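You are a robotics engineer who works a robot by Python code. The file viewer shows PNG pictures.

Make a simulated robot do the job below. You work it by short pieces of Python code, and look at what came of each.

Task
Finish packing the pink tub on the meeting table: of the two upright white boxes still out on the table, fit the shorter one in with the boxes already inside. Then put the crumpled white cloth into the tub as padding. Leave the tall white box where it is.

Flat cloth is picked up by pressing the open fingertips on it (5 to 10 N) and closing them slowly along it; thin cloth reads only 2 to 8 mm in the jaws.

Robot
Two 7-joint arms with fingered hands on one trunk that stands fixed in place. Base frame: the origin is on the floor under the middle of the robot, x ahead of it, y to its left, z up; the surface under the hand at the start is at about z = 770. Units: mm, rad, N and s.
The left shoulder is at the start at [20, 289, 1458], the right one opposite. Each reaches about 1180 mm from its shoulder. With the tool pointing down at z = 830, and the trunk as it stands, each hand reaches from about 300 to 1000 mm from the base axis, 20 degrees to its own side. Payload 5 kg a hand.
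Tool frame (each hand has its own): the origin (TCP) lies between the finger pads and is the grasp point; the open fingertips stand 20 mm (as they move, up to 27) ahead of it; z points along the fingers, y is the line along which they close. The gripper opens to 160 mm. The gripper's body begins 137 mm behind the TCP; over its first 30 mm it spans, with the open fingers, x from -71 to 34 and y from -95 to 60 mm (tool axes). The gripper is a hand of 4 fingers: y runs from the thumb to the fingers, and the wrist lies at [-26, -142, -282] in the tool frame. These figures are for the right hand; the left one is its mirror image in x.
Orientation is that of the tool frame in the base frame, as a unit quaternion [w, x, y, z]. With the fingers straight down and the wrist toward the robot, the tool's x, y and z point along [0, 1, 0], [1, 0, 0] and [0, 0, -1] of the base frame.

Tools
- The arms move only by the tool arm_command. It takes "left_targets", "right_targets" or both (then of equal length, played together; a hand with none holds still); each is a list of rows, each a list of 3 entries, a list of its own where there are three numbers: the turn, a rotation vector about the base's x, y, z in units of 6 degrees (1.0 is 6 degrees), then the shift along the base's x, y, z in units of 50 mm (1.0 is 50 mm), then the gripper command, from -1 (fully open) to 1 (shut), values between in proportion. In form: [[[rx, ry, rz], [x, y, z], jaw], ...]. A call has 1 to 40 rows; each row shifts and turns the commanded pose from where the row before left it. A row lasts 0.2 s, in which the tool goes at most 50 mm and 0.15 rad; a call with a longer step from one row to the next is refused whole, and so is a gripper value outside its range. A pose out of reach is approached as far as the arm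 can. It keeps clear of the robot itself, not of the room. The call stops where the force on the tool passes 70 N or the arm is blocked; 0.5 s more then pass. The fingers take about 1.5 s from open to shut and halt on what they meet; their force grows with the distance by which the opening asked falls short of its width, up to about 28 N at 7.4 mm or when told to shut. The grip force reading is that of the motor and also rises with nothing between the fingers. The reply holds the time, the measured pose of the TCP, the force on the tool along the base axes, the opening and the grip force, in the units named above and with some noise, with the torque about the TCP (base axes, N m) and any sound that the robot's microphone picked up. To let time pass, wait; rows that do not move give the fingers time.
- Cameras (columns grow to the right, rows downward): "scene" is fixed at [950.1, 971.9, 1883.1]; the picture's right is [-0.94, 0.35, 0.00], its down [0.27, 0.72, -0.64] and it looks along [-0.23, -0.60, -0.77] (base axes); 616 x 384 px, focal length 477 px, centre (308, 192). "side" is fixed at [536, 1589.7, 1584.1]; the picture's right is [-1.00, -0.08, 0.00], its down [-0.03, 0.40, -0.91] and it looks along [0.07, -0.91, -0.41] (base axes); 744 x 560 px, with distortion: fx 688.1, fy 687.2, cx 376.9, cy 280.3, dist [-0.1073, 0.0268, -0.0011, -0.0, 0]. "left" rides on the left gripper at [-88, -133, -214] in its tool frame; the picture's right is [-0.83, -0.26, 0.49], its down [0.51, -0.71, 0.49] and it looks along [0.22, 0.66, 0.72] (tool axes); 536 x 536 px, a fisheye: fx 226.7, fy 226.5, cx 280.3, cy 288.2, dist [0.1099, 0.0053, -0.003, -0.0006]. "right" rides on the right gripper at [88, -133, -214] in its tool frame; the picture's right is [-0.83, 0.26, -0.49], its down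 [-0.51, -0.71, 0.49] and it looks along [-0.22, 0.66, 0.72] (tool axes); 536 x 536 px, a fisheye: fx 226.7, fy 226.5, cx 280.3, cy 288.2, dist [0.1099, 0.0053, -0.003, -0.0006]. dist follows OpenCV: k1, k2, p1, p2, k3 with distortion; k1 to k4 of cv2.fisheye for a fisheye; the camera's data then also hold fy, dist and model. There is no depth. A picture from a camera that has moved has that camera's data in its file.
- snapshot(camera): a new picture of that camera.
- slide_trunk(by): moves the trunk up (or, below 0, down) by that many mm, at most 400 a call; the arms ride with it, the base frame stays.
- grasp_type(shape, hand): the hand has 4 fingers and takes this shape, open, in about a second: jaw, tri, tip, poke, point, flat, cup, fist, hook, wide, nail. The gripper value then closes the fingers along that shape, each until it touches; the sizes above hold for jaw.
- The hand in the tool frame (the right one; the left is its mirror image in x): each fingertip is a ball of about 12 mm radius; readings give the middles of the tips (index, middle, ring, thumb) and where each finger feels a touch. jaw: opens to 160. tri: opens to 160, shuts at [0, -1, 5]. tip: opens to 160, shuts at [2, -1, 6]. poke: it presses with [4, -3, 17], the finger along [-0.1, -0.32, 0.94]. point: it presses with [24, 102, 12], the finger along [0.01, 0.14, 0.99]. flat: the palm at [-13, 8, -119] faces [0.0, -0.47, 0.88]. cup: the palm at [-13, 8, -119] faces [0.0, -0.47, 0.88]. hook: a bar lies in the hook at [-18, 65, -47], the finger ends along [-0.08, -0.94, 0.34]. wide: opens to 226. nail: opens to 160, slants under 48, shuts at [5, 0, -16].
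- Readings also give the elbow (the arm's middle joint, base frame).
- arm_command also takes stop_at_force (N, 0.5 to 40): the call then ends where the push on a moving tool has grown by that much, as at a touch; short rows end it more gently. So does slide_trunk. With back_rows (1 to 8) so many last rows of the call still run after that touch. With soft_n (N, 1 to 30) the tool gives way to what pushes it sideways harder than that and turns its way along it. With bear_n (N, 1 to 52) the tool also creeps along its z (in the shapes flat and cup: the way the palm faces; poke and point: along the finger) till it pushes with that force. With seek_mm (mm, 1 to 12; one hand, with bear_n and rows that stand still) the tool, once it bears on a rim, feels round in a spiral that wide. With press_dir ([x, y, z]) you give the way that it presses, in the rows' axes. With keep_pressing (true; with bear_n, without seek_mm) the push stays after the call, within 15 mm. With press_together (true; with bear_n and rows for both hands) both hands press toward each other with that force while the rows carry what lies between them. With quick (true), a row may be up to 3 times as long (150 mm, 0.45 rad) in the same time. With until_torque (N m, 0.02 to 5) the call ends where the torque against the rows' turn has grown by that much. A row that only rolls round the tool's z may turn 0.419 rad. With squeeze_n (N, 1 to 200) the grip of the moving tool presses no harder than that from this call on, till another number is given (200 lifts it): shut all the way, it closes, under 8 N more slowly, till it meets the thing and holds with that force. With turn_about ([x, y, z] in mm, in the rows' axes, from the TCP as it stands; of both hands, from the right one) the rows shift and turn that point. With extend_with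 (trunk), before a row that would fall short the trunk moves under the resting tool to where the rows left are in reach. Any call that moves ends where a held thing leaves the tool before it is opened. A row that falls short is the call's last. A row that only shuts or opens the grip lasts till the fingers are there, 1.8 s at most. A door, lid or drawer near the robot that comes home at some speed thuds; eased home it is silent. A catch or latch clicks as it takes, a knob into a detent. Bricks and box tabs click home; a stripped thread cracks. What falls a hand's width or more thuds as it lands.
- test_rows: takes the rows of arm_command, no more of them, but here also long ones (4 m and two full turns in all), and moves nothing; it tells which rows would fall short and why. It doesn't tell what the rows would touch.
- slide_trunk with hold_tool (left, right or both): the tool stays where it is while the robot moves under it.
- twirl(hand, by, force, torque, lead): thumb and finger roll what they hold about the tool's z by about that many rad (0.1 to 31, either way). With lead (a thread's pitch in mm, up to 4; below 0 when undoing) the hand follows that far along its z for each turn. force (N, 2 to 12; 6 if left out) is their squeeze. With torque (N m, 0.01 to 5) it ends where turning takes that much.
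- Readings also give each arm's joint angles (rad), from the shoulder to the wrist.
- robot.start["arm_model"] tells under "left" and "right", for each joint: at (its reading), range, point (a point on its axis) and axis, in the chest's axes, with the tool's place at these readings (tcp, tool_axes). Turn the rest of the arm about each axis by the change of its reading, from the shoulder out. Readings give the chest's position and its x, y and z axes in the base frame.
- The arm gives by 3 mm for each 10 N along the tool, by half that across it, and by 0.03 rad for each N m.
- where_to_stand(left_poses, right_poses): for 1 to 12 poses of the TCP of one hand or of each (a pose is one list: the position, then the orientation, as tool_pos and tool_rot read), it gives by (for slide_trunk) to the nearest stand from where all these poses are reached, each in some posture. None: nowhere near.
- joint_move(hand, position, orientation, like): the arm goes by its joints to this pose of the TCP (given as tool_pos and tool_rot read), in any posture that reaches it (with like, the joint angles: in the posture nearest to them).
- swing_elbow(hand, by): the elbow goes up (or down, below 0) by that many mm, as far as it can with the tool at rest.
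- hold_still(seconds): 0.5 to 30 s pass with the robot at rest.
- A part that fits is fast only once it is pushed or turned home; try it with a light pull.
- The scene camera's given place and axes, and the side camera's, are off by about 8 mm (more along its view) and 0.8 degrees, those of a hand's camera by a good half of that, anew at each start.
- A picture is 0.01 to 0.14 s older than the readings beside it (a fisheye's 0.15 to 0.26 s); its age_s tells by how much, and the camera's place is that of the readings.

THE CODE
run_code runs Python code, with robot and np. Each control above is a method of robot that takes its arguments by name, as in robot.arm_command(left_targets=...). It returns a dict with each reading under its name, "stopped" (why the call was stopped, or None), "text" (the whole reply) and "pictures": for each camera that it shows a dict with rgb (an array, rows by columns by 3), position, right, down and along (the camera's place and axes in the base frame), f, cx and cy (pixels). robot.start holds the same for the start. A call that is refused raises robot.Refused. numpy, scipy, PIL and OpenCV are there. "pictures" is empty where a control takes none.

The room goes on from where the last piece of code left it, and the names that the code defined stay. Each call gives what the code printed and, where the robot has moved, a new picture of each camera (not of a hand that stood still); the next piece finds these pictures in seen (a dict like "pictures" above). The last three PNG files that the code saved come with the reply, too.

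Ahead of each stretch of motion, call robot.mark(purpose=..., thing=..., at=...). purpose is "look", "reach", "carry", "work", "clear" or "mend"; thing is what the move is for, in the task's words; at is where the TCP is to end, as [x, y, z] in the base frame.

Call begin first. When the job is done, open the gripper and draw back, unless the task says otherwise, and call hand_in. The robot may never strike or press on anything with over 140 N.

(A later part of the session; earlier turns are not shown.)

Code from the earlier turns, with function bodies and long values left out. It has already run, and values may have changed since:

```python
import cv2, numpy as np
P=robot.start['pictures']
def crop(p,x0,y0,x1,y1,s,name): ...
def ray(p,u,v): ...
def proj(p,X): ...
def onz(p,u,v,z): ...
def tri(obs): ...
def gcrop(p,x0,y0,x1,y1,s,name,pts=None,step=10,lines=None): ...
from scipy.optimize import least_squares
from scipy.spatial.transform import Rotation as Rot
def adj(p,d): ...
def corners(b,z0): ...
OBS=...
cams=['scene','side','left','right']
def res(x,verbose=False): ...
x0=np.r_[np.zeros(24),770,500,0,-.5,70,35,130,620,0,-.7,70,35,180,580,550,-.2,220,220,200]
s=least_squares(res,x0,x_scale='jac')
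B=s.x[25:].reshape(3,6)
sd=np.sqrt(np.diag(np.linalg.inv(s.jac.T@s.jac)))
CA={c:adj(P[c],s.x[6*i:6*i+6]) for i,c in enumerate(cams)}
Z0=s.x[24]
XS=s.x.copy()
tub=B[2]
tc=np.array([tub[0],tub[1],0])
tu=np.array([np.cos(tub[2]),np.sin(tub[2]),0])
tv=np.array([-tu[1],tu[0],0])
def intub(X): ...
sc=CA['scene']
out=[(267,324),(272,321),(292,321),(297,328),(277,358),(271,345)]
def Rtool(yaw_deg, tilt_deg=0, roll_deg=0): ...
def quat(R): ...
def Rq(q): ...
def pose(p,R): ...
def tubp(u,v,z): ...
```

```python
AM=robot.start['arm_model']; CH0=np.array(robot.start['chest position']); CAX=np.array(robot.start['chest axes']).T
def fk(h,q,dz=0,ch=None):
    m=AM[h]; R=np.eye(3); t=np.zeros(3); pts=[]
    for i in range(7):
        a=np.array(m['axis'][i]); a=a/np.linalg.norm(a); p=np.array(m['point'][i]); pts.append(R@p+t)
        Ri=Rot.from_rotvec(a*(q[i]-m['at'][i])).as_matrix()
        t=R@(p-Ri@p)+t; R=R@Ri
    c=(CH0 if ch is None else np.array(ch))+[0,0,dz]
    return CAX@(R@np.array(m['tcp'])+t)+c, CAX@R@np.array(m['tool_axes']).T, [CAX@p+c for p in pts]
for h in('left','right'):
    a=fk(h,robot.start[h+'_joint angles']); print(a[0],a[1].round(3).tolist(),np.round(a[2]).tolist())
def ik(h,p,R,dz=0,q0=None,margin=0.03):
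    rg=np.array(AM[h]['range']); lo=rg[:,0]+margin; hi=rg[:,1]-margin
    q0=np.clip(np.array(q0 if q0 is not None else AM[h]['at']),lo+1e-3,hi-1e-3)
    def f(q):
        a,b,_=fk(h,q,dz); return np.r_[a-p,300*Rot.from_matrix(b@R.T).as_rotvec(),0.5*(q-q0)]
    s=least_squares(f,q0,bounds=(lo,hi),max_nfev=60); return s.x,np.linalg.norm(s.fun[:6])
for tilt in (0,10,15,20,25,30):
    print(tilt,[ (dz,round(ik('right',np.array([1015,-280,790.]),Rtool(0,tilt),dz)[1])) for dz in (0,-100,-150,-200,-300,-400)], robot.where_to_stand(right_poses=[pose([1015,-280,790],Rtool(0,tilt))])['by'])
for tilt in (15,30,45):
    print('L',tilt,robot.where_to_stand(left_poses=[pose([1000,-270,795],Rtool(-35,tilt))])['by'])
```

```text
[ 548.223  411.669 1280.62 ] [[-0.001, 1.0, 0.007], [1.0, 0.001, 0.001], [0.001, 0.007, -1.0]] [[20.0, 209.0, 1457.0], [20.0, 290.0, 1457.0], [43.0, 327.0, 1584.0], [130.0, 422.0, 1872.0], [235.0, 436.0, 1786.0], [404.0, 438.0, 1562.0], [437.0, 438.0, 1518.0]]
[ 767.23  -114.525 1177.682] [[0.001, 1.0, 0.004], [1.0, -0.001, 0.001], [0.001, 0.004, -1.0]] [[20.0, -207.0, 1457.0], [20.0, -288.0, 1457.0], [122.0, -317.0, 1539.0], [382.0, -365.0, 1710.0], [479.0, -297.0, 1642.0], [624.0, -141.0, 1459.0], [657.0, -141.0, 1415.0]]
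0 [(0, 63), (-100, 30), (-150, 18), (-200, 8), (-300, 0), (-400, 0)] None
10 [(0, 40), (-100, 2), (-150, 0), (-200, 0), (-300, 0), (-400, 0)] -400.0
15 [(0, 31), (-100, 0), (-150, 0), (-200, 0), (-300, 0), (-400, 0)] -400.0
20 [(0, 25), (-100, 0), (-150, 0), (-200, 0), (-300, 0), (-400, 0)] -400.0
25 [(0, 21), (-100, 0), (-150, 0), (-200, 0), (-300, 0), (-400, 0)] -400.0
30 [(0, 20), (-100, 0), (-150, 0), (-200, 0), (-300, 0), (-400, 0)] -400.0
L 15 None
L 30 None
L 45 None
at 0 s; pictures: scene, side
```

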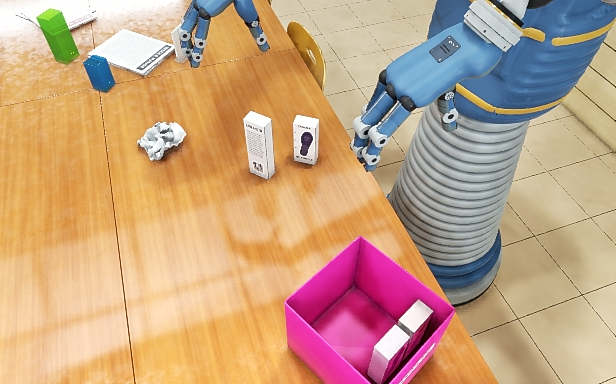

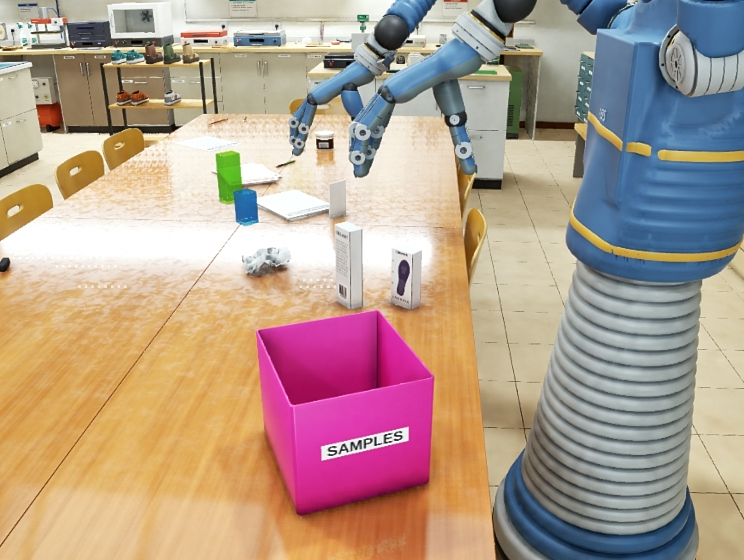

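```python
def toolpts(r,h,pts):
    return np.array(r[h+'_tool_pos'])+np.atleast_2d(pts)@Rq(r[h+'_tool_rot']).T
def toolgrid(p,r,h,x,box,s,name,ys=range(-140,141,20),zs=range(-220,41,20)):
    L=[]
    for y in ys: 
        a=proj(p,toolpts(r,h,[[x,y,zs[0]],[x,y,zs[-1]]])); L.append((a[0],a[1]))
    for z in zs:
        a=proj(p,toolpts(r,h,[[x,ys[0],z],[x,ys[-1],z]])); L.append((a[0],a[1]))
    gcrop(p,*box,s,name,pts=proj(p,toolpts(r,h,r[h+'_fingertips'])),lines=L)
toolgrid(CA['side'],robot.start,'left',48,(330,0,540,200),5,'a.png')
gcrop(P['side'],270,0,540,200,4,'b.png')
gcrop(P['scene'],335,0,545,185,5,'c.png',pts=proj(CA['scene'],toolpts(robot.start,'left',robot.start['left_fingertips'])))
```

```text
at 0 s; pictures: a.png, b.png, c.png
```

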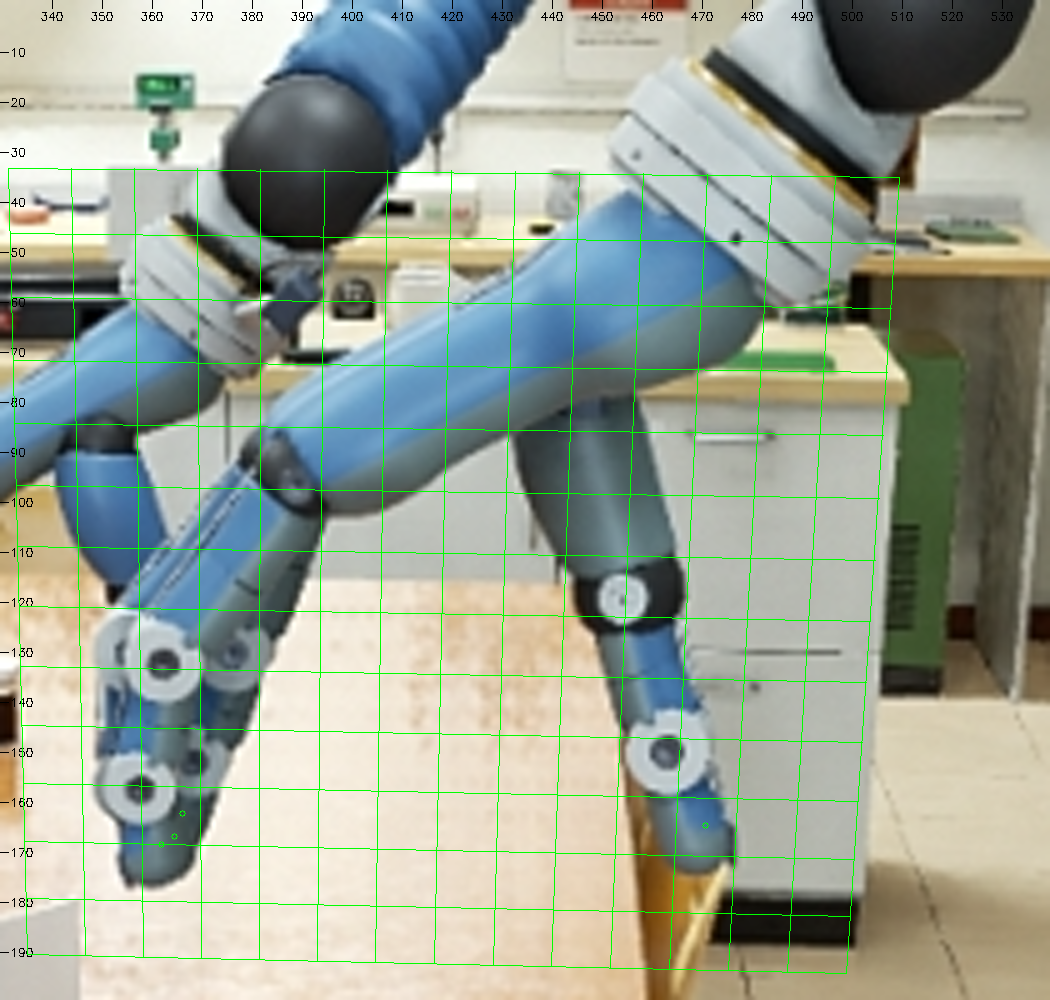

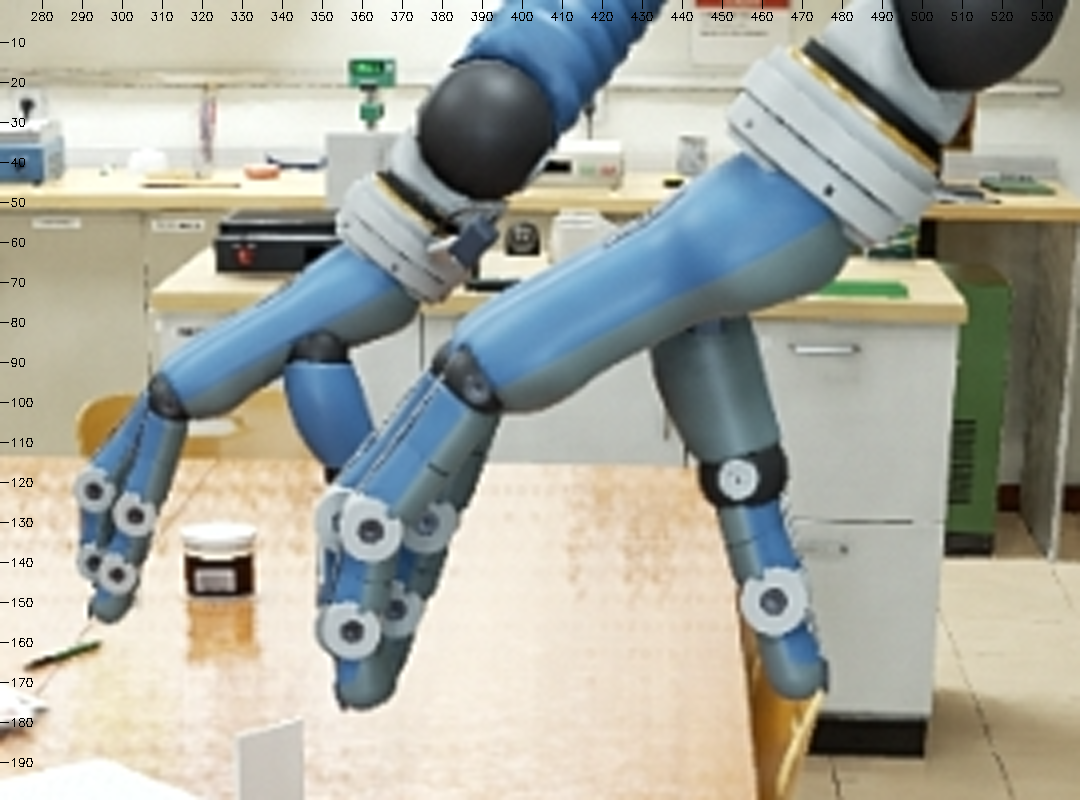

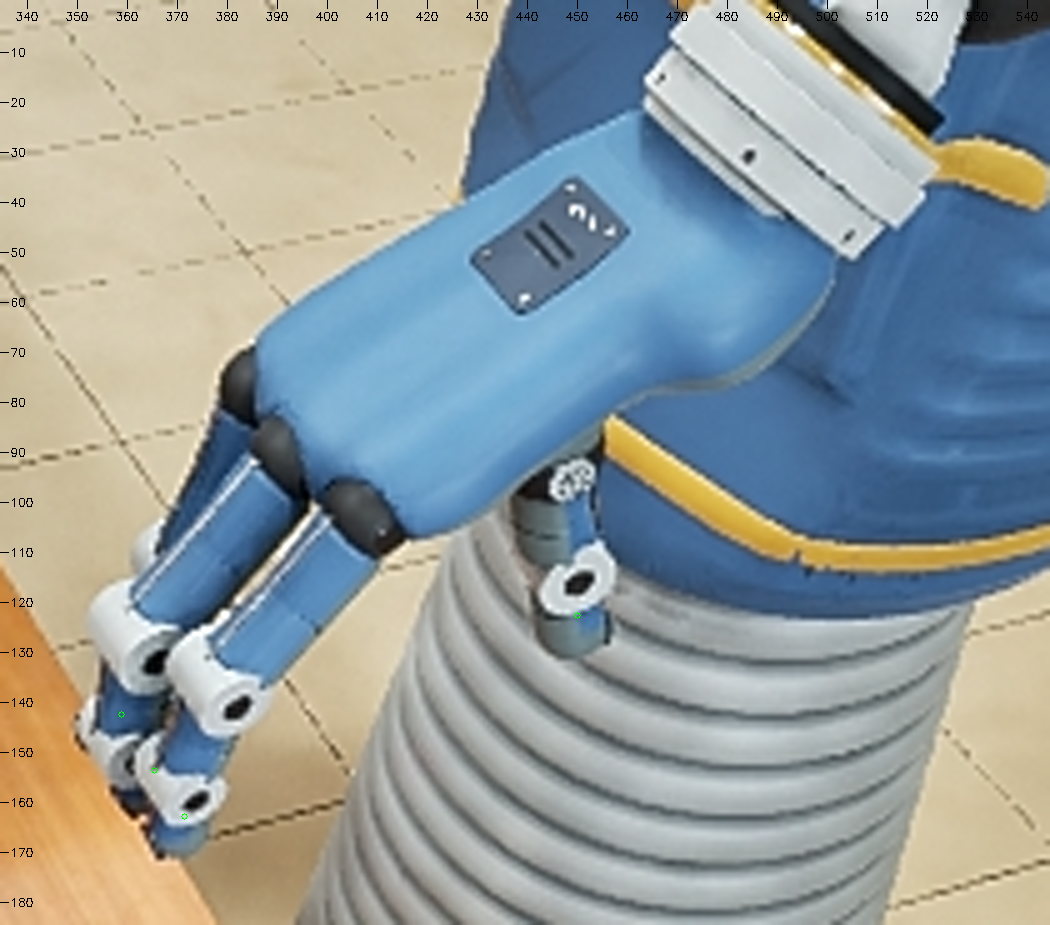

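```python
from scipy.interpolate import CubicSpline
ST=dict(robot.start)
def upd(r):
    global ST
    for k,v in r.items():
        if k not in('pictures','text'): ST[k]=v
    return r
def cur(h): return np.array(ST[h+'_tool_pos'],float),Rq(ST[h+'_tool_rot'])
def jaw(w): return float(np.clip(1-w/80,-1,1))
def smooth_path(pts,rad=60,n=400):
    pts=[np.array(p,float) for p in pts]; out=[pts[0]]
    for i in range(1,len(pts)-1):
        a,b,c=pts[i-1],pts[i],pts[i+1]
        la=np.linalg.norm(b-a); lc=np.linalg.norm(c-b)
        ra=min(rad,la*(1 if i==1 else .5)*0.98); rc=min(rad,lc*(1 if i==len(pts)-2 else .5)*0.98)
        p0=b+(a-b)/la*ra; p2=b+(c-b)/lc*rc
        for t in np.linspace(0,1,20): out.append((1-t)**2*p0+2*t*(1-t)*b+t*t*p2)
    out.append(pts[-1]); out=np.array(out)
    s=np.r_[0,np.cumsum(np.linalg.norm(np.diff(out,axis=0),axis=1))]
    return out,s
def prof(n,ramp=2.5):
    t=np.arange(n)+.5; v=np.minimum(1,np.minimum(t,n-t)/ramp); return np.r_[0,np.cumsum(v)]/v.sum()
def plan(h,pts,R1,w0,w1,n=None,vmax=45,rad=60,rwin=(0,1),wwin=(0,1),start=None):
    p0,R0=cur(h) if start is None else start
    path,s=smooth_path([p0]+list(pts),rad); rv=Rot.from_matrix(R1@R0.T).as_rotvec()
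    def mk(n):
        f=prof(n); X=np.stack([np.interp(f*s[-1],s,path[:,i]) for i in range(3)],1)
        g=np.clip((f-rwin[0])/(rwin[1]-rwin[0]),0,1); w=w0+(w1-w0)*np.clip((f-wwin[0])/(wwin[1]-wwin[0]),0,1)
        ok=np.linalg.norm(np.diff(X,axis=0),axis=1).max()<=vmax and np.diff(g).max()*np.linalg.norm(rv)<=0.135
        return ok,[[ (rv*(g[i+1]-g[i])/np.radians(6)).tolist(),((X[i+1]-X[i])/50).tolist(),jaw(w[i+1])] for i in range(n)]
    if n: 
        ok,rows=mk(n); assert ok; return rows
    for n in range(1,80):
        ok,rows=mk(n)
        if ok: return rows
def show(r,hs=('left','right')):
    print('stopped',r['stopped'],'t',r.get('time_s'))
    for h in hs:
        print(h,{k[len(h)+1:]:v for k,v in r.items() if k.startswith(h+'_')})
    print({k:v for k,v in r.items() if not k.startswith(('left_','right_')) and k not in('pictures','text','stopped','time_s')})
for hd in (0,-15,-30,-45):
  for tilt,roll in ((0,0),(5,0),(5,10),(5,-10),(10,0)):
    print(hd,tilt,roll,[round(ik('right',np.array([1005,-280,795.]),Rtool(hd,tilt,roll),dz)[1]) for dz in (-150,-200,-250,-300,-350)])
p,R=cur('right')
for tgt,RR in (([1010,-280,1120],Rtool(-20,5)),([1010,-280,790],Rtool(-20,5)),([1010,-280,790],Rtool(0,5))):
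    print(robot.test_rows(right_targets=plan('right',[tgt],RR,160,160))['text'])
```

```text
0 0 0 [9, 0, 0, 0, 0]
0 5 0 [0, 0, 0, 0, 0]
0 5 10 [0, 0, 0, 0, 0]
0 5 -10 [0, 0, 0, 0, 0]
0 10 0 [0, 0, 0, 0, 0]
-15 0 0 [7, 0, 0, 0, 0]
-15 5 0 [0, 0, 0, 0, 0]
-15 5 10 [0, 0, 0, 0, 0]
-15 5 -10 [5, 0, 0, 0, 0]
-15 10 0 [0, 0, 0, 0, 0]
-30 0 0 [14, 5, 0, 0, 0]
-30 5 0 [2, 0, 0, 0, 0]
-30 5 10 [0, 0, 0, 0, 0]
-30 5 -10 [24, 14, 7, 2, 0]
-30 10 0 [0, 0, 0, 0, 0]
-45 0 0 [29, 20, 13, 8, 6]
-45 5 0 [21, 11, 4, 0, 0]
-45 5 10 [0, 0, 0, 0, 0]
-45 5 -10 [48, 39, 32, 27, 24]
-45 10 0 [14, 4, 0, 0, 0]
every row is in reach
right fingertips at the last pose, as now bent (base frame): [[1098.0, -302.0, 1124.0], [1089.0, -330.0, 1124.0], [1080.0, -358.0, 1130.0], [922.0, -249.0, 1110.0]]
right hand would fall short: row 12, 13, 14 (row 12: the arm is stretched; short by 37.0 mm and 0.035 rad; the last pose is in reach with the trunk moved by -150.0 mm; with extend_with the robot looks for a place from which the rows are in reach)
right fingertips at the last pose, as now bent (base frame): [[1098.0, -301.0, 795.0], [1089.0, -330.0, 794.0], [1080.0, -358.0, 800.0], [922.0, -249.0, 781.0]]
right hand would fall short: row 12, 13, 14 (row 12: the arm is stretched; short by 35.0 mm and 0.0 rad; the last pose is in reach with the trunk moved by -150.0 mm; with extend_with the robot looks for a place from which the rows are in reach)
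right fingertips at the last pose, as now bent (base frame): [[1100.0, -270.0, 795.0], [1101.0, -300.0, 794.0], [1102.0, -329.0, 800.0], [917.0, -281.0, 781.0]]
at 0 s; pictures: scene, side
```

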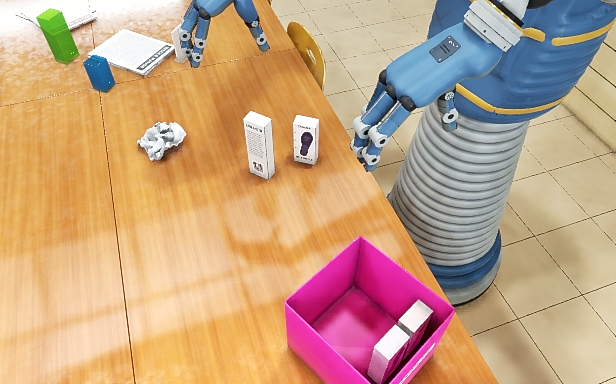

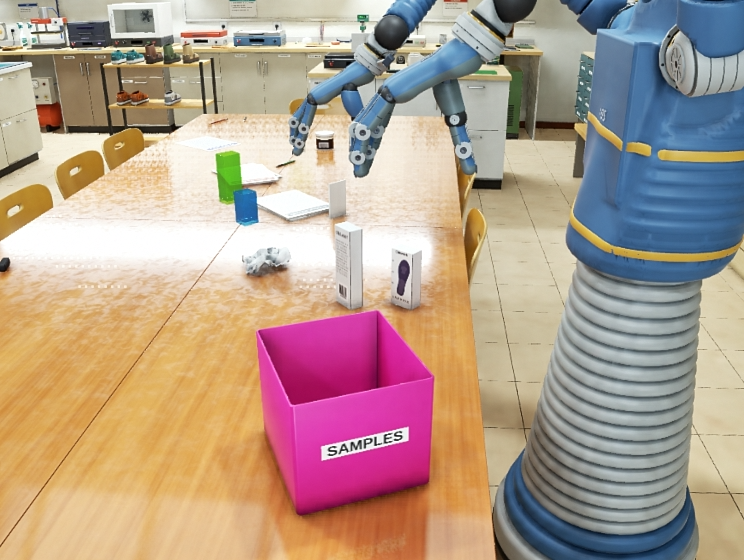

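```python
sb=B[0]; hd=np.degrees(sb[2]); RL=Rtool(hd,8)
gb=np.array([sb[0],sb[1],Z0+sb[5]-25])-4.3*RL[:,0]
RR=Rtool(-30,3,6)
lr=plan('left',[[gb[0],gb[1],1235]],RL,160,105); n=len(lr)
rr=plan('right',[[1005,-282,1135]],RR,160,160,n=n)
t=robot.test_rows(left_targets=lr,right_targets=rr); print(n,gb,t['text'])
if 'every row is in reach' in t['text']:
    robot.mark(purpose='reach',thing='shorter white box',at=[float(x) for x in gb])
    r=upd(robot.arm_command(left_targets=lr,right_targets=rr)); show(r); PIC1=r['pictures']; R1=r
    if r['stopped'] is None:
        r=upd(robot.slide_trunk(by=-220)); show(r)
```

```text
13 [585.084 -62.064 900.849] every row is in reach
left fingertips at the last pose, as now bent (base frame): [[650.0, -125.0, 1244.0], [669.0, -102.0, 1243.0], [686.0, -78.0, 1249.0], [509.0, -9.0, 1220.0]]
right fingertips at the last pose, as now bent (base frame): [[1088.0, -319.0, 1138.0], [1075.0, -345.0, 1133.0], [1061.0, -371.0, 1136.0], [924.0, -237.0, 1129.0]]
stopped None t 4.4
left {'tool_pos': [583.4, -61.3, 1235.8], 'tool_rot': [0.061, 0.889, 0.453, 0.033], 'wrist_force': [0.9, -0.1, 0.0], 'moment': [-0.01, -0.02, 0.02], 'grip_width': 104.7, 'grasp_force': 0.1, 'shape': 'jaw', 'fingertips': [[-11.3, 64.3, 6.1], [19.2, 64.0, 5.3], [47.8, 65.0, -0.7], [0.4, -66.3, 4.8]], 'joint angles': [2.735, -0.276, 0.403, 2.131, -0.539, 0.307, 0.463], 'elbow': [220.0, 157.2, 1836.5]}
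right {'tool_pos': [1003.7, -282.2, 1136.5], 'tool_rot': [-0.004, 0.864, 0.5, 0.06], 'wrist_force': [0.0, -0.5, 0.3], 'moment': [-0.05, -0.02, 0.0], 'grip_width': 159.8, 'grasp_force': 0.0, 'shape': 'jaw', 'fingertips': [[11.6, 91.3, 5.7], [-19.9, 92.1, 5.8], [-47.4, 93.2, 0.1], [-0.1, -93.8, 2.7]], 'joint angles': [1.857, 0.199, 0.607, 0.873, 1.719, 0.719, -1.801], 'elbow': [451.1, -360.0, 1555.6]}
{"left joints allow a turn about the tool's z of": [3.665, -0.175], "right joints allow a turn about the tool's z of": [0.349, -0.698], 'trunk travel left (down, up)': [-460.0, 230.0], 'chest position': [12.2, -2.5, 1456.8], 'chest axes': [[1.0, 0.0, -0.0083], [0.0, 1.0, 0.0018], [0.0083, -0.0018, 1.0]]}
stopped None t 7.9
left {'tool_pos': [583.6, -63.1, 1016.2], 'tool_rot': [0.062, 0.889, 0.453, 0.033], 'wrist_force': [0.4, 0.7, 0.1], 'moment': [0.02, 0.0, 0.02], 'grip_width': 104.7, 'grasp_force': 0.0, 'shape': 'jaw', 'fingertips': [[-11.3, 64.3, 6.1], [19.2, 64.0, 5.3], [47.8, 65.0, -0.7], [0.4, -66.3, 4.8]], 'joint angles': [2.726, -0.265, 0.407, 2.126, -0.52, 0.3, 0.435], 'elbow': [220.5, 157.1, 1617.9]}
right {'tool_pos': [1002.3, -283.9, 916.9], 'tool_rot': [-0.005, 0.864, 0.5, 0.06], 'wrist_force': [0.3, -0.3, -0.3], 'moment': [-0.01, -0.01, 0.01], 'grip_width': 159.8, 'grasp_force': 0.1, 'shape': 'jaw', 'fingertips': [[11.6, 91.3, 5.7], [-19.9, 92.1, 5.8], [-47.4, 93.2, 0.1], [-0.1, -93.8, 2.7]], 'joint angles': [1.854, 0.194, 0.602, 0.86, 1.735, 0.717, -1.813], 'elbow': [453.3, -356.9, 1334.4]}
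{'trunk travel left (down, up)': [-240.0, 450.0], 'chest position': [9.4, -2.1, 1238.6], 'chest axes': [[1.0, 0.0, -0.0085], [0.0, 1.0, 0.0019], [0.0085, -0.0019, 1.0]]}
at 8 s; pictures: scene, right, left, side
```

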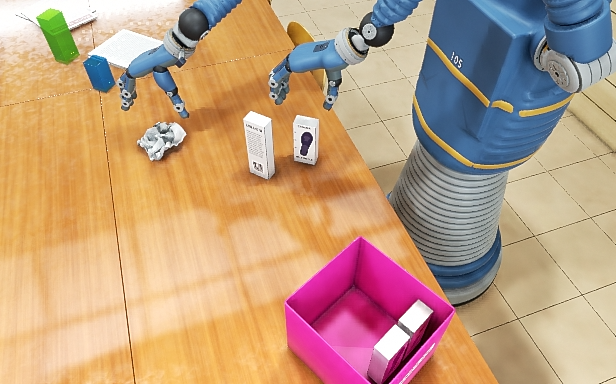

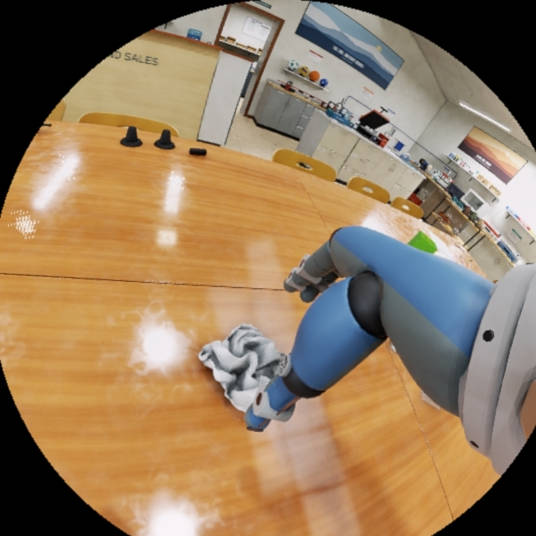

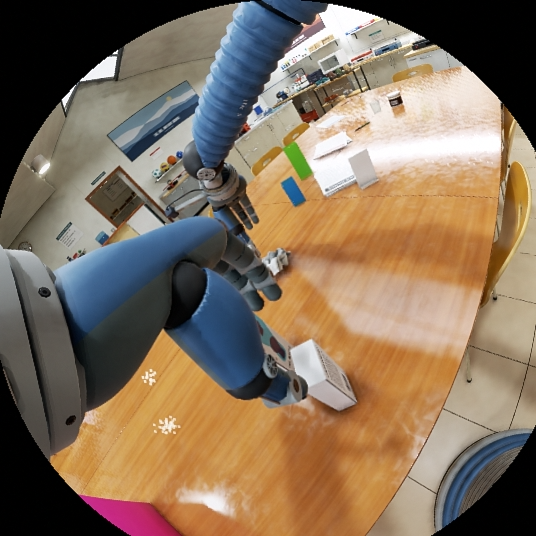

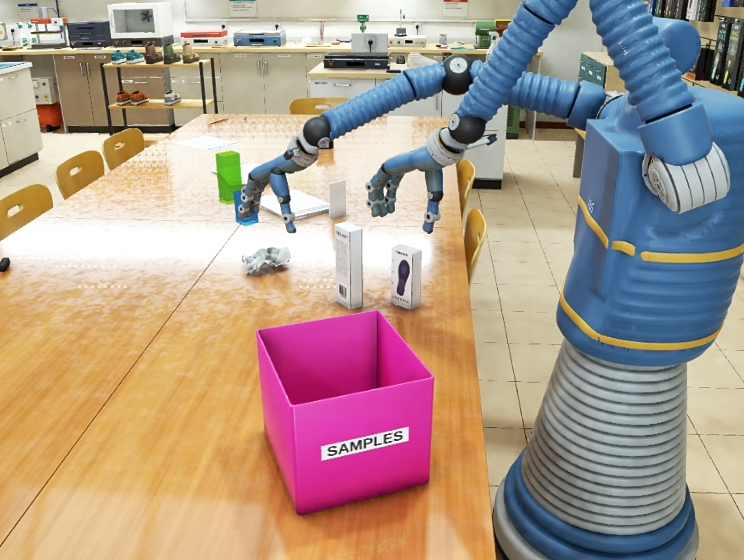

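```python
PIC2=dict(seen); R2=dict(ST)
def handadj(p,h,x=None):
    x=XS if x is None else x
    i=cams.index(h); d=x[6*i:6*i+6]
    A0=np.array([P[h]['right'],P[h]['down'],P[h]['along']]).T; A1=np.array([p['right'],p['down'],p['along']]).T
    M=A1@A0.T
    return adj(p,np.r_[M@d[:3],M@d[3:]])
def boxlines(p,b,z0):
    c=corners(b,z0); E=[('A','B'),('B','C'),('C','D'),('D','A'),('A0','B0'),('B0','C0'),('C0','D0'),('D0','A0'),('A','A0'),('B','B0'),('C','C0'),('D','D0')]
    return [(proj(p,c[a])[0],proj(p,c[b_])[0]) for a,b_ in E]
pl=handadj(PIC2['left'],'left')
gcrop(pl,235,270,375,425,7,'a.png',pts=np.r_[proj(pl,list(corners(B[0],Z0).values())),proj(pl,toolpts(R2,'left',R2['left_fingertips']))])
gcrop(PIC2['right'],185,305,315,440,7,'b.png')
ps=dict(CA['side']); ps['rgb']=PIC2['side']['rgb']
gcrop(ps,350,120,470,270,7,'c.png',pts=proj(ps,toolpts(R2,'left',R2['left_fingertips'])))
print({k:proj(pl,v)[0].round(1) for k,v in corners(B[0],Z0).items()})
```

```text
{'A0': array([328.5, 378.7]), 'A': array([291.4, 349.1]), 'B0': array([339.5, 409.7]), 'B': array([302.2, 389.1]), 'C0': array([358.3, 401.4]), 'C': array([327.6, 377.4]), 'D0': array([345.5, 370.5]), 'D': array([313.3, 337.6])}
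at 8 s; pictures: a.png, b.png, c.png
```

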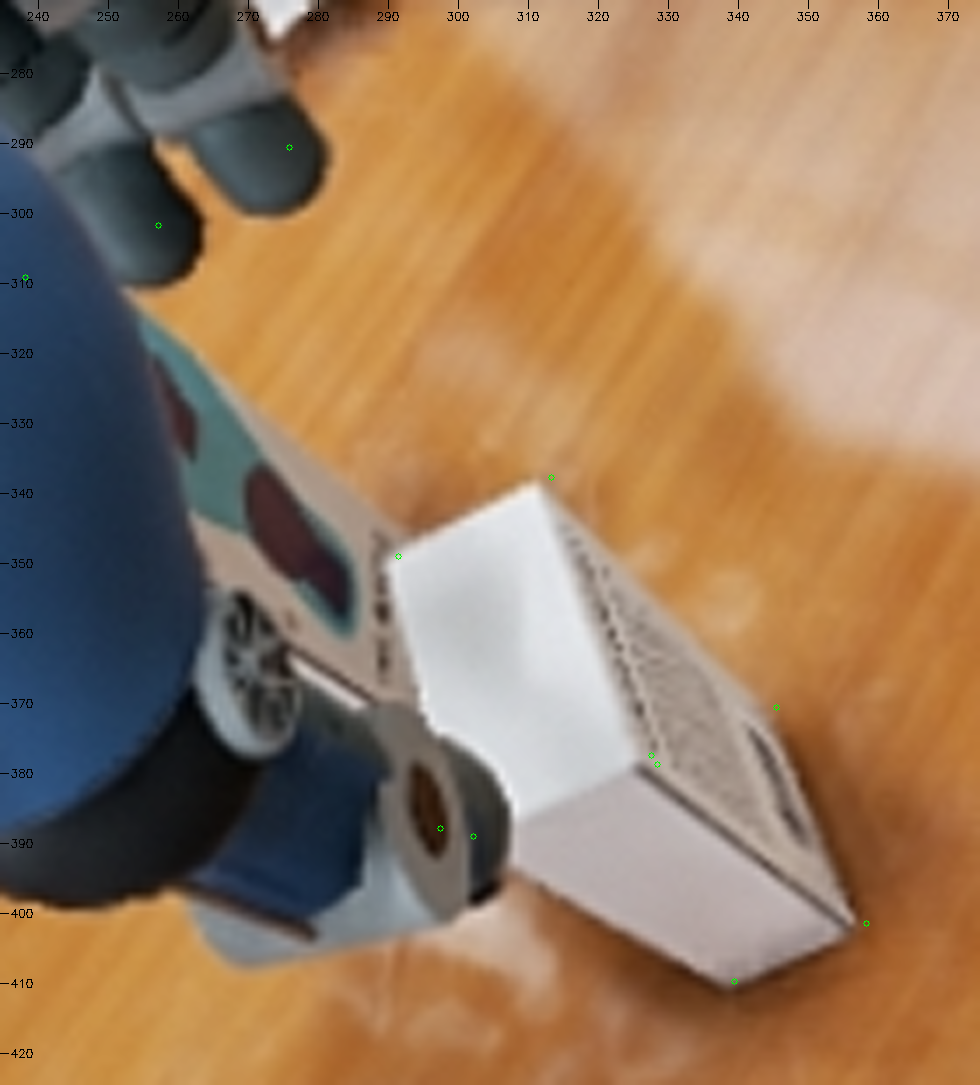

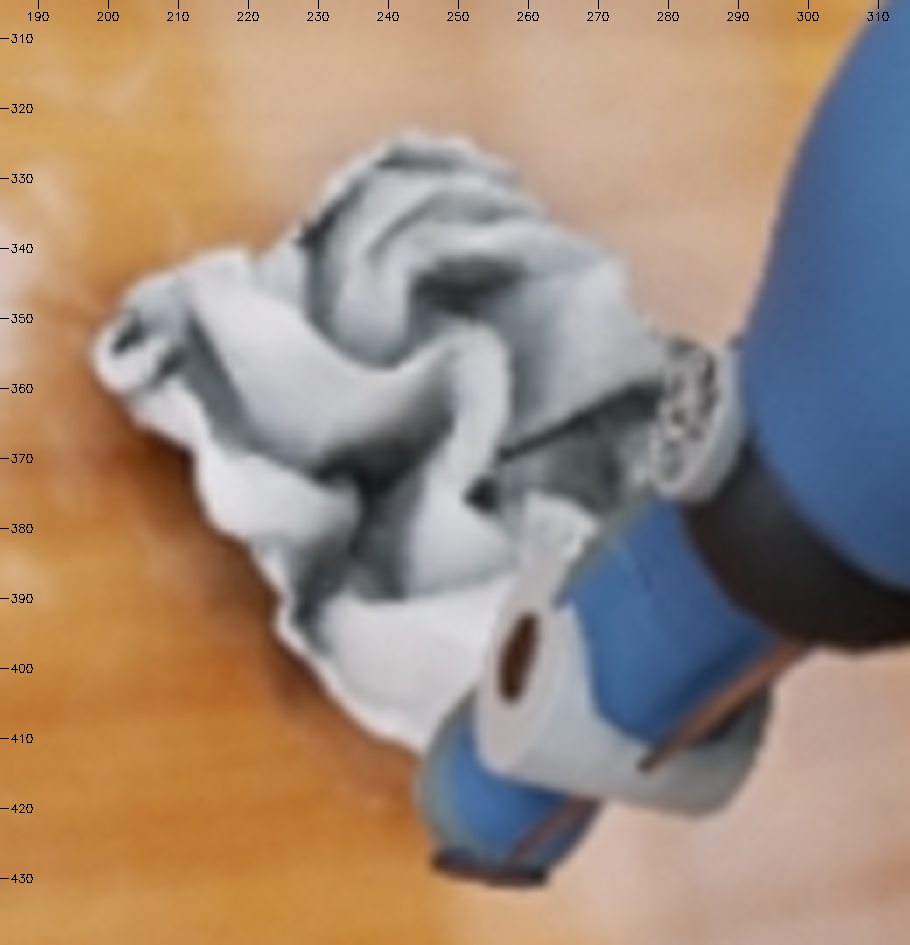

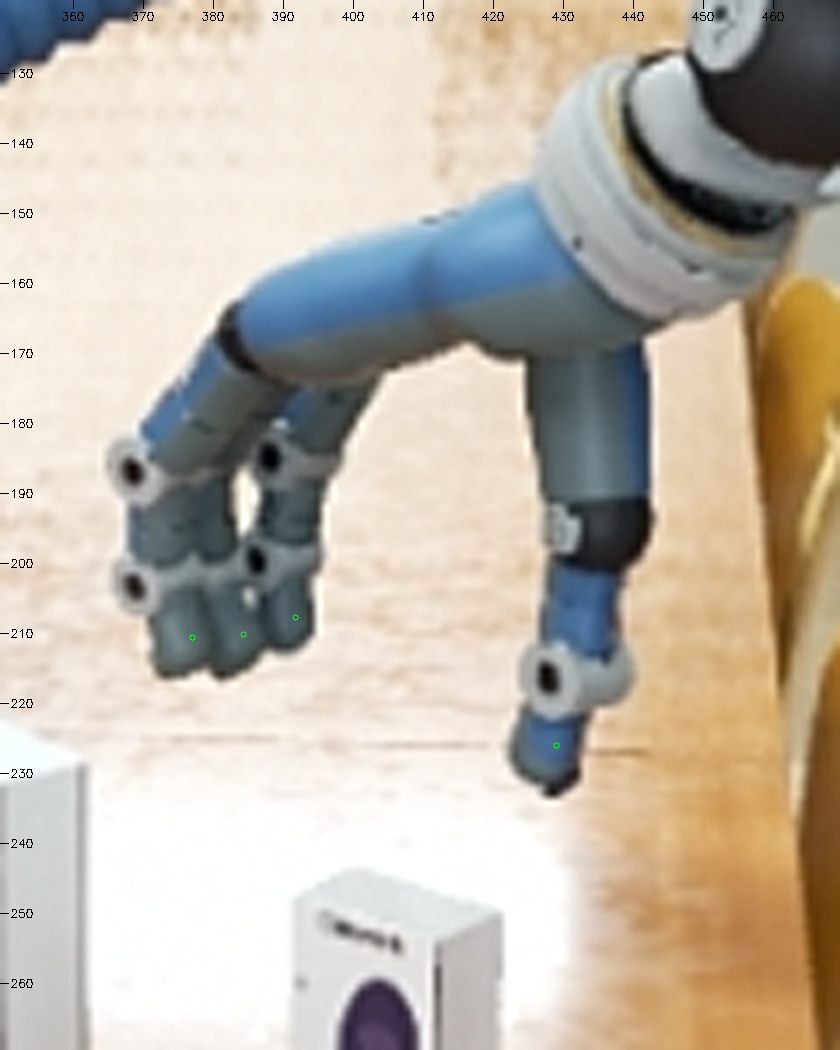

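```python
EXTRA=[('left',PIC2['left'],0,dict(A=(289.7,349.7),C=(325.7,378.5),D=(311.7,338.3),B0=(339,411),C0=(357.3,402.3)))]
ft=toolpts(R2,'left',R2['left_fingertips']); ft0=toolpts(robot.start,'left',robot.start['left_fingertips'])
KN=[('left',PIC2['left'],ft[0],(273,291.5)),('left',PIC2['left'],ft[1],(255,302)),('side',P['side'],ft[3],(427.7,227)),('side',P['side'],ft[0],(390.3,208.5)),('side',P['side'],ft[2],(375.3,211.5)),
    ('scene',P['scene'],ft0[2],(371,164.7)),('scene',P['scene'],ft0[3],(449.3,125))]
def res2(x,verbose=False):
    r=list(res(x,verbose))
    for c,p,j,o in EXTRA:
        q=handadj(p,c,x); cs=corners(x[25+6*j:31+6*j],x[24])
        for k,uv in o.items():
            e=proj(q,cs[k])[0]-uv; r+=list(e/0.7)
            if verbose: print(c,k,e)
    for c,p,X,uv in KN:
        e=proj(handadj(p,c,x),X)[0]-uv; r+=list(e/1.2)
        if verbose: print(c,e)
    return np.array(r)
s=least_squares(res2,XS,x_scale='jac'); res2(s.x,True); XS=s.x.copy(); Z0=XS[24]; B=XS[25:].reshape(3,6)
print(XS[:24].reshape(4,6),Z0,B,np.degrees(B[:,2]))
CA={c:adj(P[c],XS[6*i:6*i+6]) for i,c in enumerate(cams)}
pr=handadj(PIC2['right'],'right')
out=[(198,355),(205,345),(218,340),(228,337),(242,323),(252,325),(273,342),(279,352),(245,412),(235,407),(224,395),(214,379),(210,368)]
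co=np.array([onz(pr,*q,Z0+22) for q in out]); print(co.round(0)[:,:2].tolist())
```

```text
tall right B0 [ 0.1 -1.5]
left A [0.156 0.039]
left C [ 0.147 -0.007]
left D [-0.031  0.03 ]
left B0 [-0.305 -0.482]
left C0 [ 0.125 -0.045]
left [ 0.819 -0.359]
left [0.25  0.184]
side [ 0.267 -0.276]
side [ 0.234 -0.142]
side [ 0.564 -0.134]
scene [-0.038 -0.1  ]
scene [ 0.402 -0.817]
[[  2.892 -11.066  -2.947  -0.004   0.007   0.014]
 [  3.269  -1.633  -1.412   0.006   0.001  -0.007]
 [ -2.558  -3.347  -2.13    0.003   0.001   0.   ]
 [ -2.207   1.347   4.683   0.006  -0.003   0.002]] 770.6544735576522 [[585.01  -57.805  -0.63   68.209  38.975 158.004]
 [733.641 -48.399  -0.851  69.104  38.458 218.343]
 [677.528 580.997   0.436 235.009 254.077 219.377]] [-36.114 -48.775  24.983]
[[1031.0, -201.0], [1047.0, -213.0], [1055.0, -235.0], [1060.0, -252.0], [1086.0, -281.0], [1082.0, -299.0], [1046.0, -333.0], [1027.0, -340.0], [937.0, -260.0], [947.0, -246.0], [966.0, -233.0], [992.0, -221.0], [1009.0, -217.0]]
at 8 s; pictures: none, as the robot has not moved
```

```python
sb=B[0]; RL=Rtool(np.degrees(sb[2]),8)
gb=np.array([sb[0],sb[1],Z0+sb[5]-25])-4.3*RL[:,0]
robot.mark(purpose='reach',thing='shorter white box',at=[float(x) for x in gb])
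rows=plan('left',[gb],RL,105,96,vmax=30)
r=upd(robot.arm_command(left_targets=rows)); show(r,['left'])
if r['stopped'] is None and np.linalg.norm(cur('left')[0]-gb)<4 and np.linalg.norm(r['left_wrist_force'])<3:
    Z=[0,0,0]
    r=upd(robot.arm_command(left_targets=[[Z,Z,jaw(62)],[Z,Z,jaw(62)]],squeeze_n=16)); show(r,['left']); print(r['text'])
```

```text
stopped None t 9.9
left {'tool_pos': [585.0, -60.8, 902.3], 'tool_rot': [0.062, 0.889, 0.453, 0.033], 'wrist_force': [-0.8, 0.3, -0.9], 'moment': [0.02, 0.01, 0.01], 'grip_width': 97.0, 'grasp_force': 0.1, 'shape': 'jaw', 'fingertips': [[-11.4, 59.9, 5.0], [18.7, 60.6, 5.6], [47.3, 62.1, 0.4], [0.3, -62.1, 4.9]], 'joint angles': [2.464, -0.276, 0.393, 2.117, -0.161, 0.487, -0.003], 'elbow': [310.2, 151.6, 1548.4]}
{"left joints allow a turn about the tool's z of": [3.665, -6.109], 'trunk travel left (down, up)': [-240.0, 450.0], 'chest position': [11.0, -3.4, 1236.1], 'chest axes': [[1.0, 0.0, -0.0088], [0.0, 1.0, 0.0019], [0.0088, -0.0019, 1.0]]}
stopped None t 12.8
left {'tool_pos': [584.3, -63.0, 902.4], 'tool_rot': [0.061, 0.889, 0.453, 0.033], 'wrist_force': [0.4, 0.1, -0.4], 'mean force': [0.0, 0.34, 0.02], 'moment': [0.03, 0.07, 0.0], 'grip_width': 65.5, 'grasp_force': 11.7, 'shape': 'jaw', 'fingertips': [[-11.8, 43.3, 6.3], [18.6, 43.0, 5.5], [48.3, 37.8, -0.7], [0.2, -48.1, 3.4]], 'touch': [[-10.9, 32.8, 6.3], [19.7, 33.0, 4.8], None, [-0.7, -38.2, 5.7]], 'joint angles': [2.464, -0.279, 0.394, 2.114, -0.159, 0.483, -0.002], 'elbow': [313.1, 153.2, 1547.5]}
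{"left joints allow a turn about the tool's z of": [3.665, -6.109], 'trunk travel left (down, up)': [-240.0, 450.0], 'chest position': [11.1, -3.3, 1236.1], 'chest axes': [[1.0, 0.0, -0.0089], [0.0, 1.0, 0.0019], [0.0089, -0.0019, 1.0]]}
time_s: 12.8
left_tool_pos: [584.3, -63.0, 902.4]
left_tool_rot: [0.061, 0.889, 0.453, 0.033]
left_wrist_force: [0.4, 0.1, -0.4]
left_mean force: [0.0, 0.34, 0.02]
left_moment: [0.03, 0.07, 0.0]
left_grip_width: 65.5
left_grasp_force: 11.7
left_shape: jaw
left_fingertips: [[-11.8, 43.3, 6.3], [18.6, 43.0, 5.5], [48.3, 37.8, -0.7], [0.2, -48.1, 3.4]]
left_touch: [[-10.9, 32.8, 6.3], [19.7, 33.0, 4.8], -, [-0.7, -38.2, 5.7]]
left_joint angles: [2.464, -0.279, 0.394, 2.114, -0.159, 0.483, -0.002]
left_elbow: [313.1, 153.2, 1547.5]
right_tool_pos: [1003.5, -282.2, 916.4]
right_tool_rot: [-0.006, 0.864, 0.501, 0.059]
right_wrist_force: [-1.0, -0.4, 0.0]
right_mean force: [0.09, 0.08, -0.02]
right_moment: [0.0, 0.01, -0.01]
right_grip_width: 159.8
right_grasp_force: 0.1
right_shape: jaw
right_fingertips: [[11.6, 91.3, 5.7], [-19.9, 92.1, 5.8], [-47.4, 93.2, 0.1], [-0.1, -93.8, 2.7]]
right_joint angles: [1.855, 0.194, 0.6, 0.864, 1.733, 0.717, -1.81]
right_elbow: [453.3, -356.9, 1334.4]
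left joints allow a turn about the tool's z of: [3.665, -6.109]
trunk travel left (down, up): [-240.0, 450.0]
chest position: [11.1, -3.3, 1236.1]
chest axes: [[1.0, 0.0, -0.0089], [0.0, 1.0, 0.0019], [0.0089, -0.0019, 1.0]]
at 13 s; pictures: scene, left, side
```

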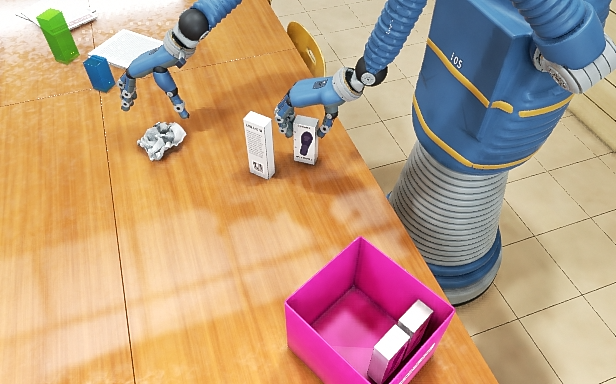

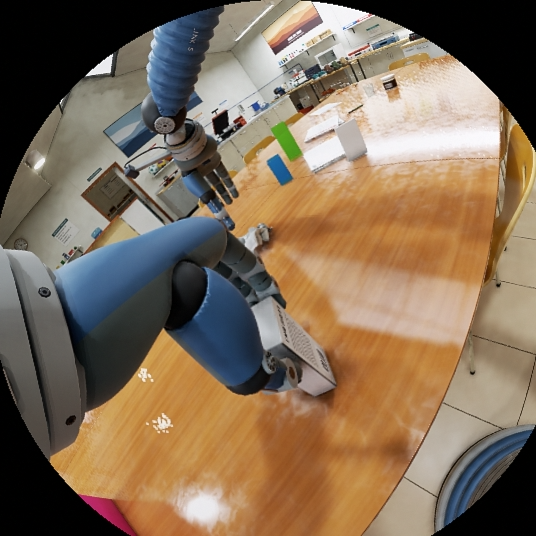

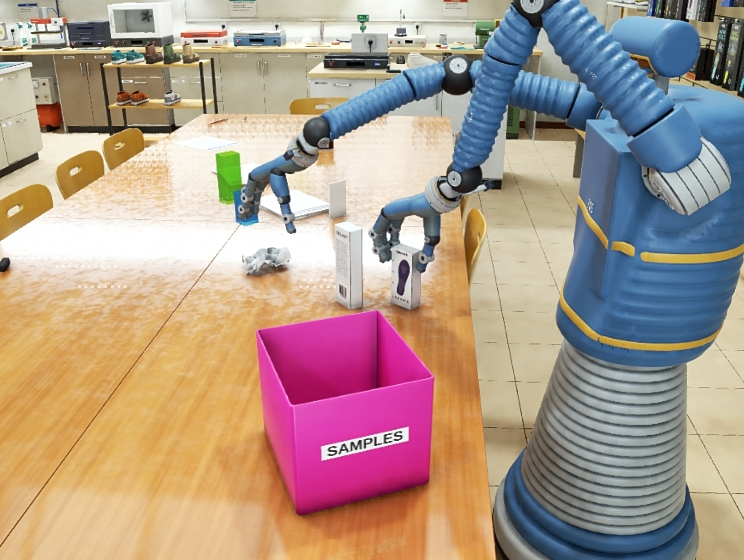

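```python
PIC3=dict(seen); R3=dict(ST)
tub=B[2]; tc=np.array([tub[0],tub[1],0]); tu=np.array([np.cos(tub[2]),np.sin(tub[2]),0]); tv=np.array([-tu[1],tu[0],0])
sc=CA['scene']
for H in (158,162):
    for pts in ([(418,298.7),(433.3,310.7),(413.3,332.3),(398.3,319.5)],[(395,323.8),(409.7,336.7),(388.3,360.3),(373.5,346.3)]):
        X=[intub(onz(sc,*q,Z0+H)) for q in pts]; print(H,np.round(X,0)[:,:2].tolist(), np.linalg.norm(X[0]-X[1]).round(1),np.linalg.norm(X[1]-X[2]).round(1))
print('bottoms',intub(onz(sc,366.7,373.5,Z0+3)),intub(onz(sc,353.5,285.5,Z0+3)))
pl=handadj(PIC3['left'],'left')
gcrop(pl,225,260,355,410,7,'a.png',pts=proj(pl,list(corners(B[0],Z0).values())))
ps=handadj(PIC3['side'],'side')
gcrop(ps,355,170,465,320,7,'b.png',pts=proj(ps,list(corners(B[0],Z0).values())))
ps=handadj(PIC3['scene'],'scene')
gcrop(ps,260,70,360,175,9,'c.png',pts=proj(ps,list(corners(B[0],Z0).values())))
```

```text
158 [[-117.0, 50.0], [-117.0, 90.0], [-47.0, 89.0], [-48.0, 49.0]] 40.6 70.3
158 [[-35.0, 51.0], [-34.0, 90.0], [36.0, 90.0], [35.0, 50.0]] 39.4 70.5
162 [[-115.0, 50.0], [-115.0, 91.0], [-45.0, 90.0], [-46.0, 50.0]] 40.4 70.0
162 [[-33.0, 51.0], [-32.0, 91.0], [38.0, 90.0], [37.0, 51.0]] 39.2 70.2
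bottoms [ 34.707  51.586 773.654] [-114.249 -120.928  773.654]
at 13 s; pictures: a.png, b.png, c.png
```

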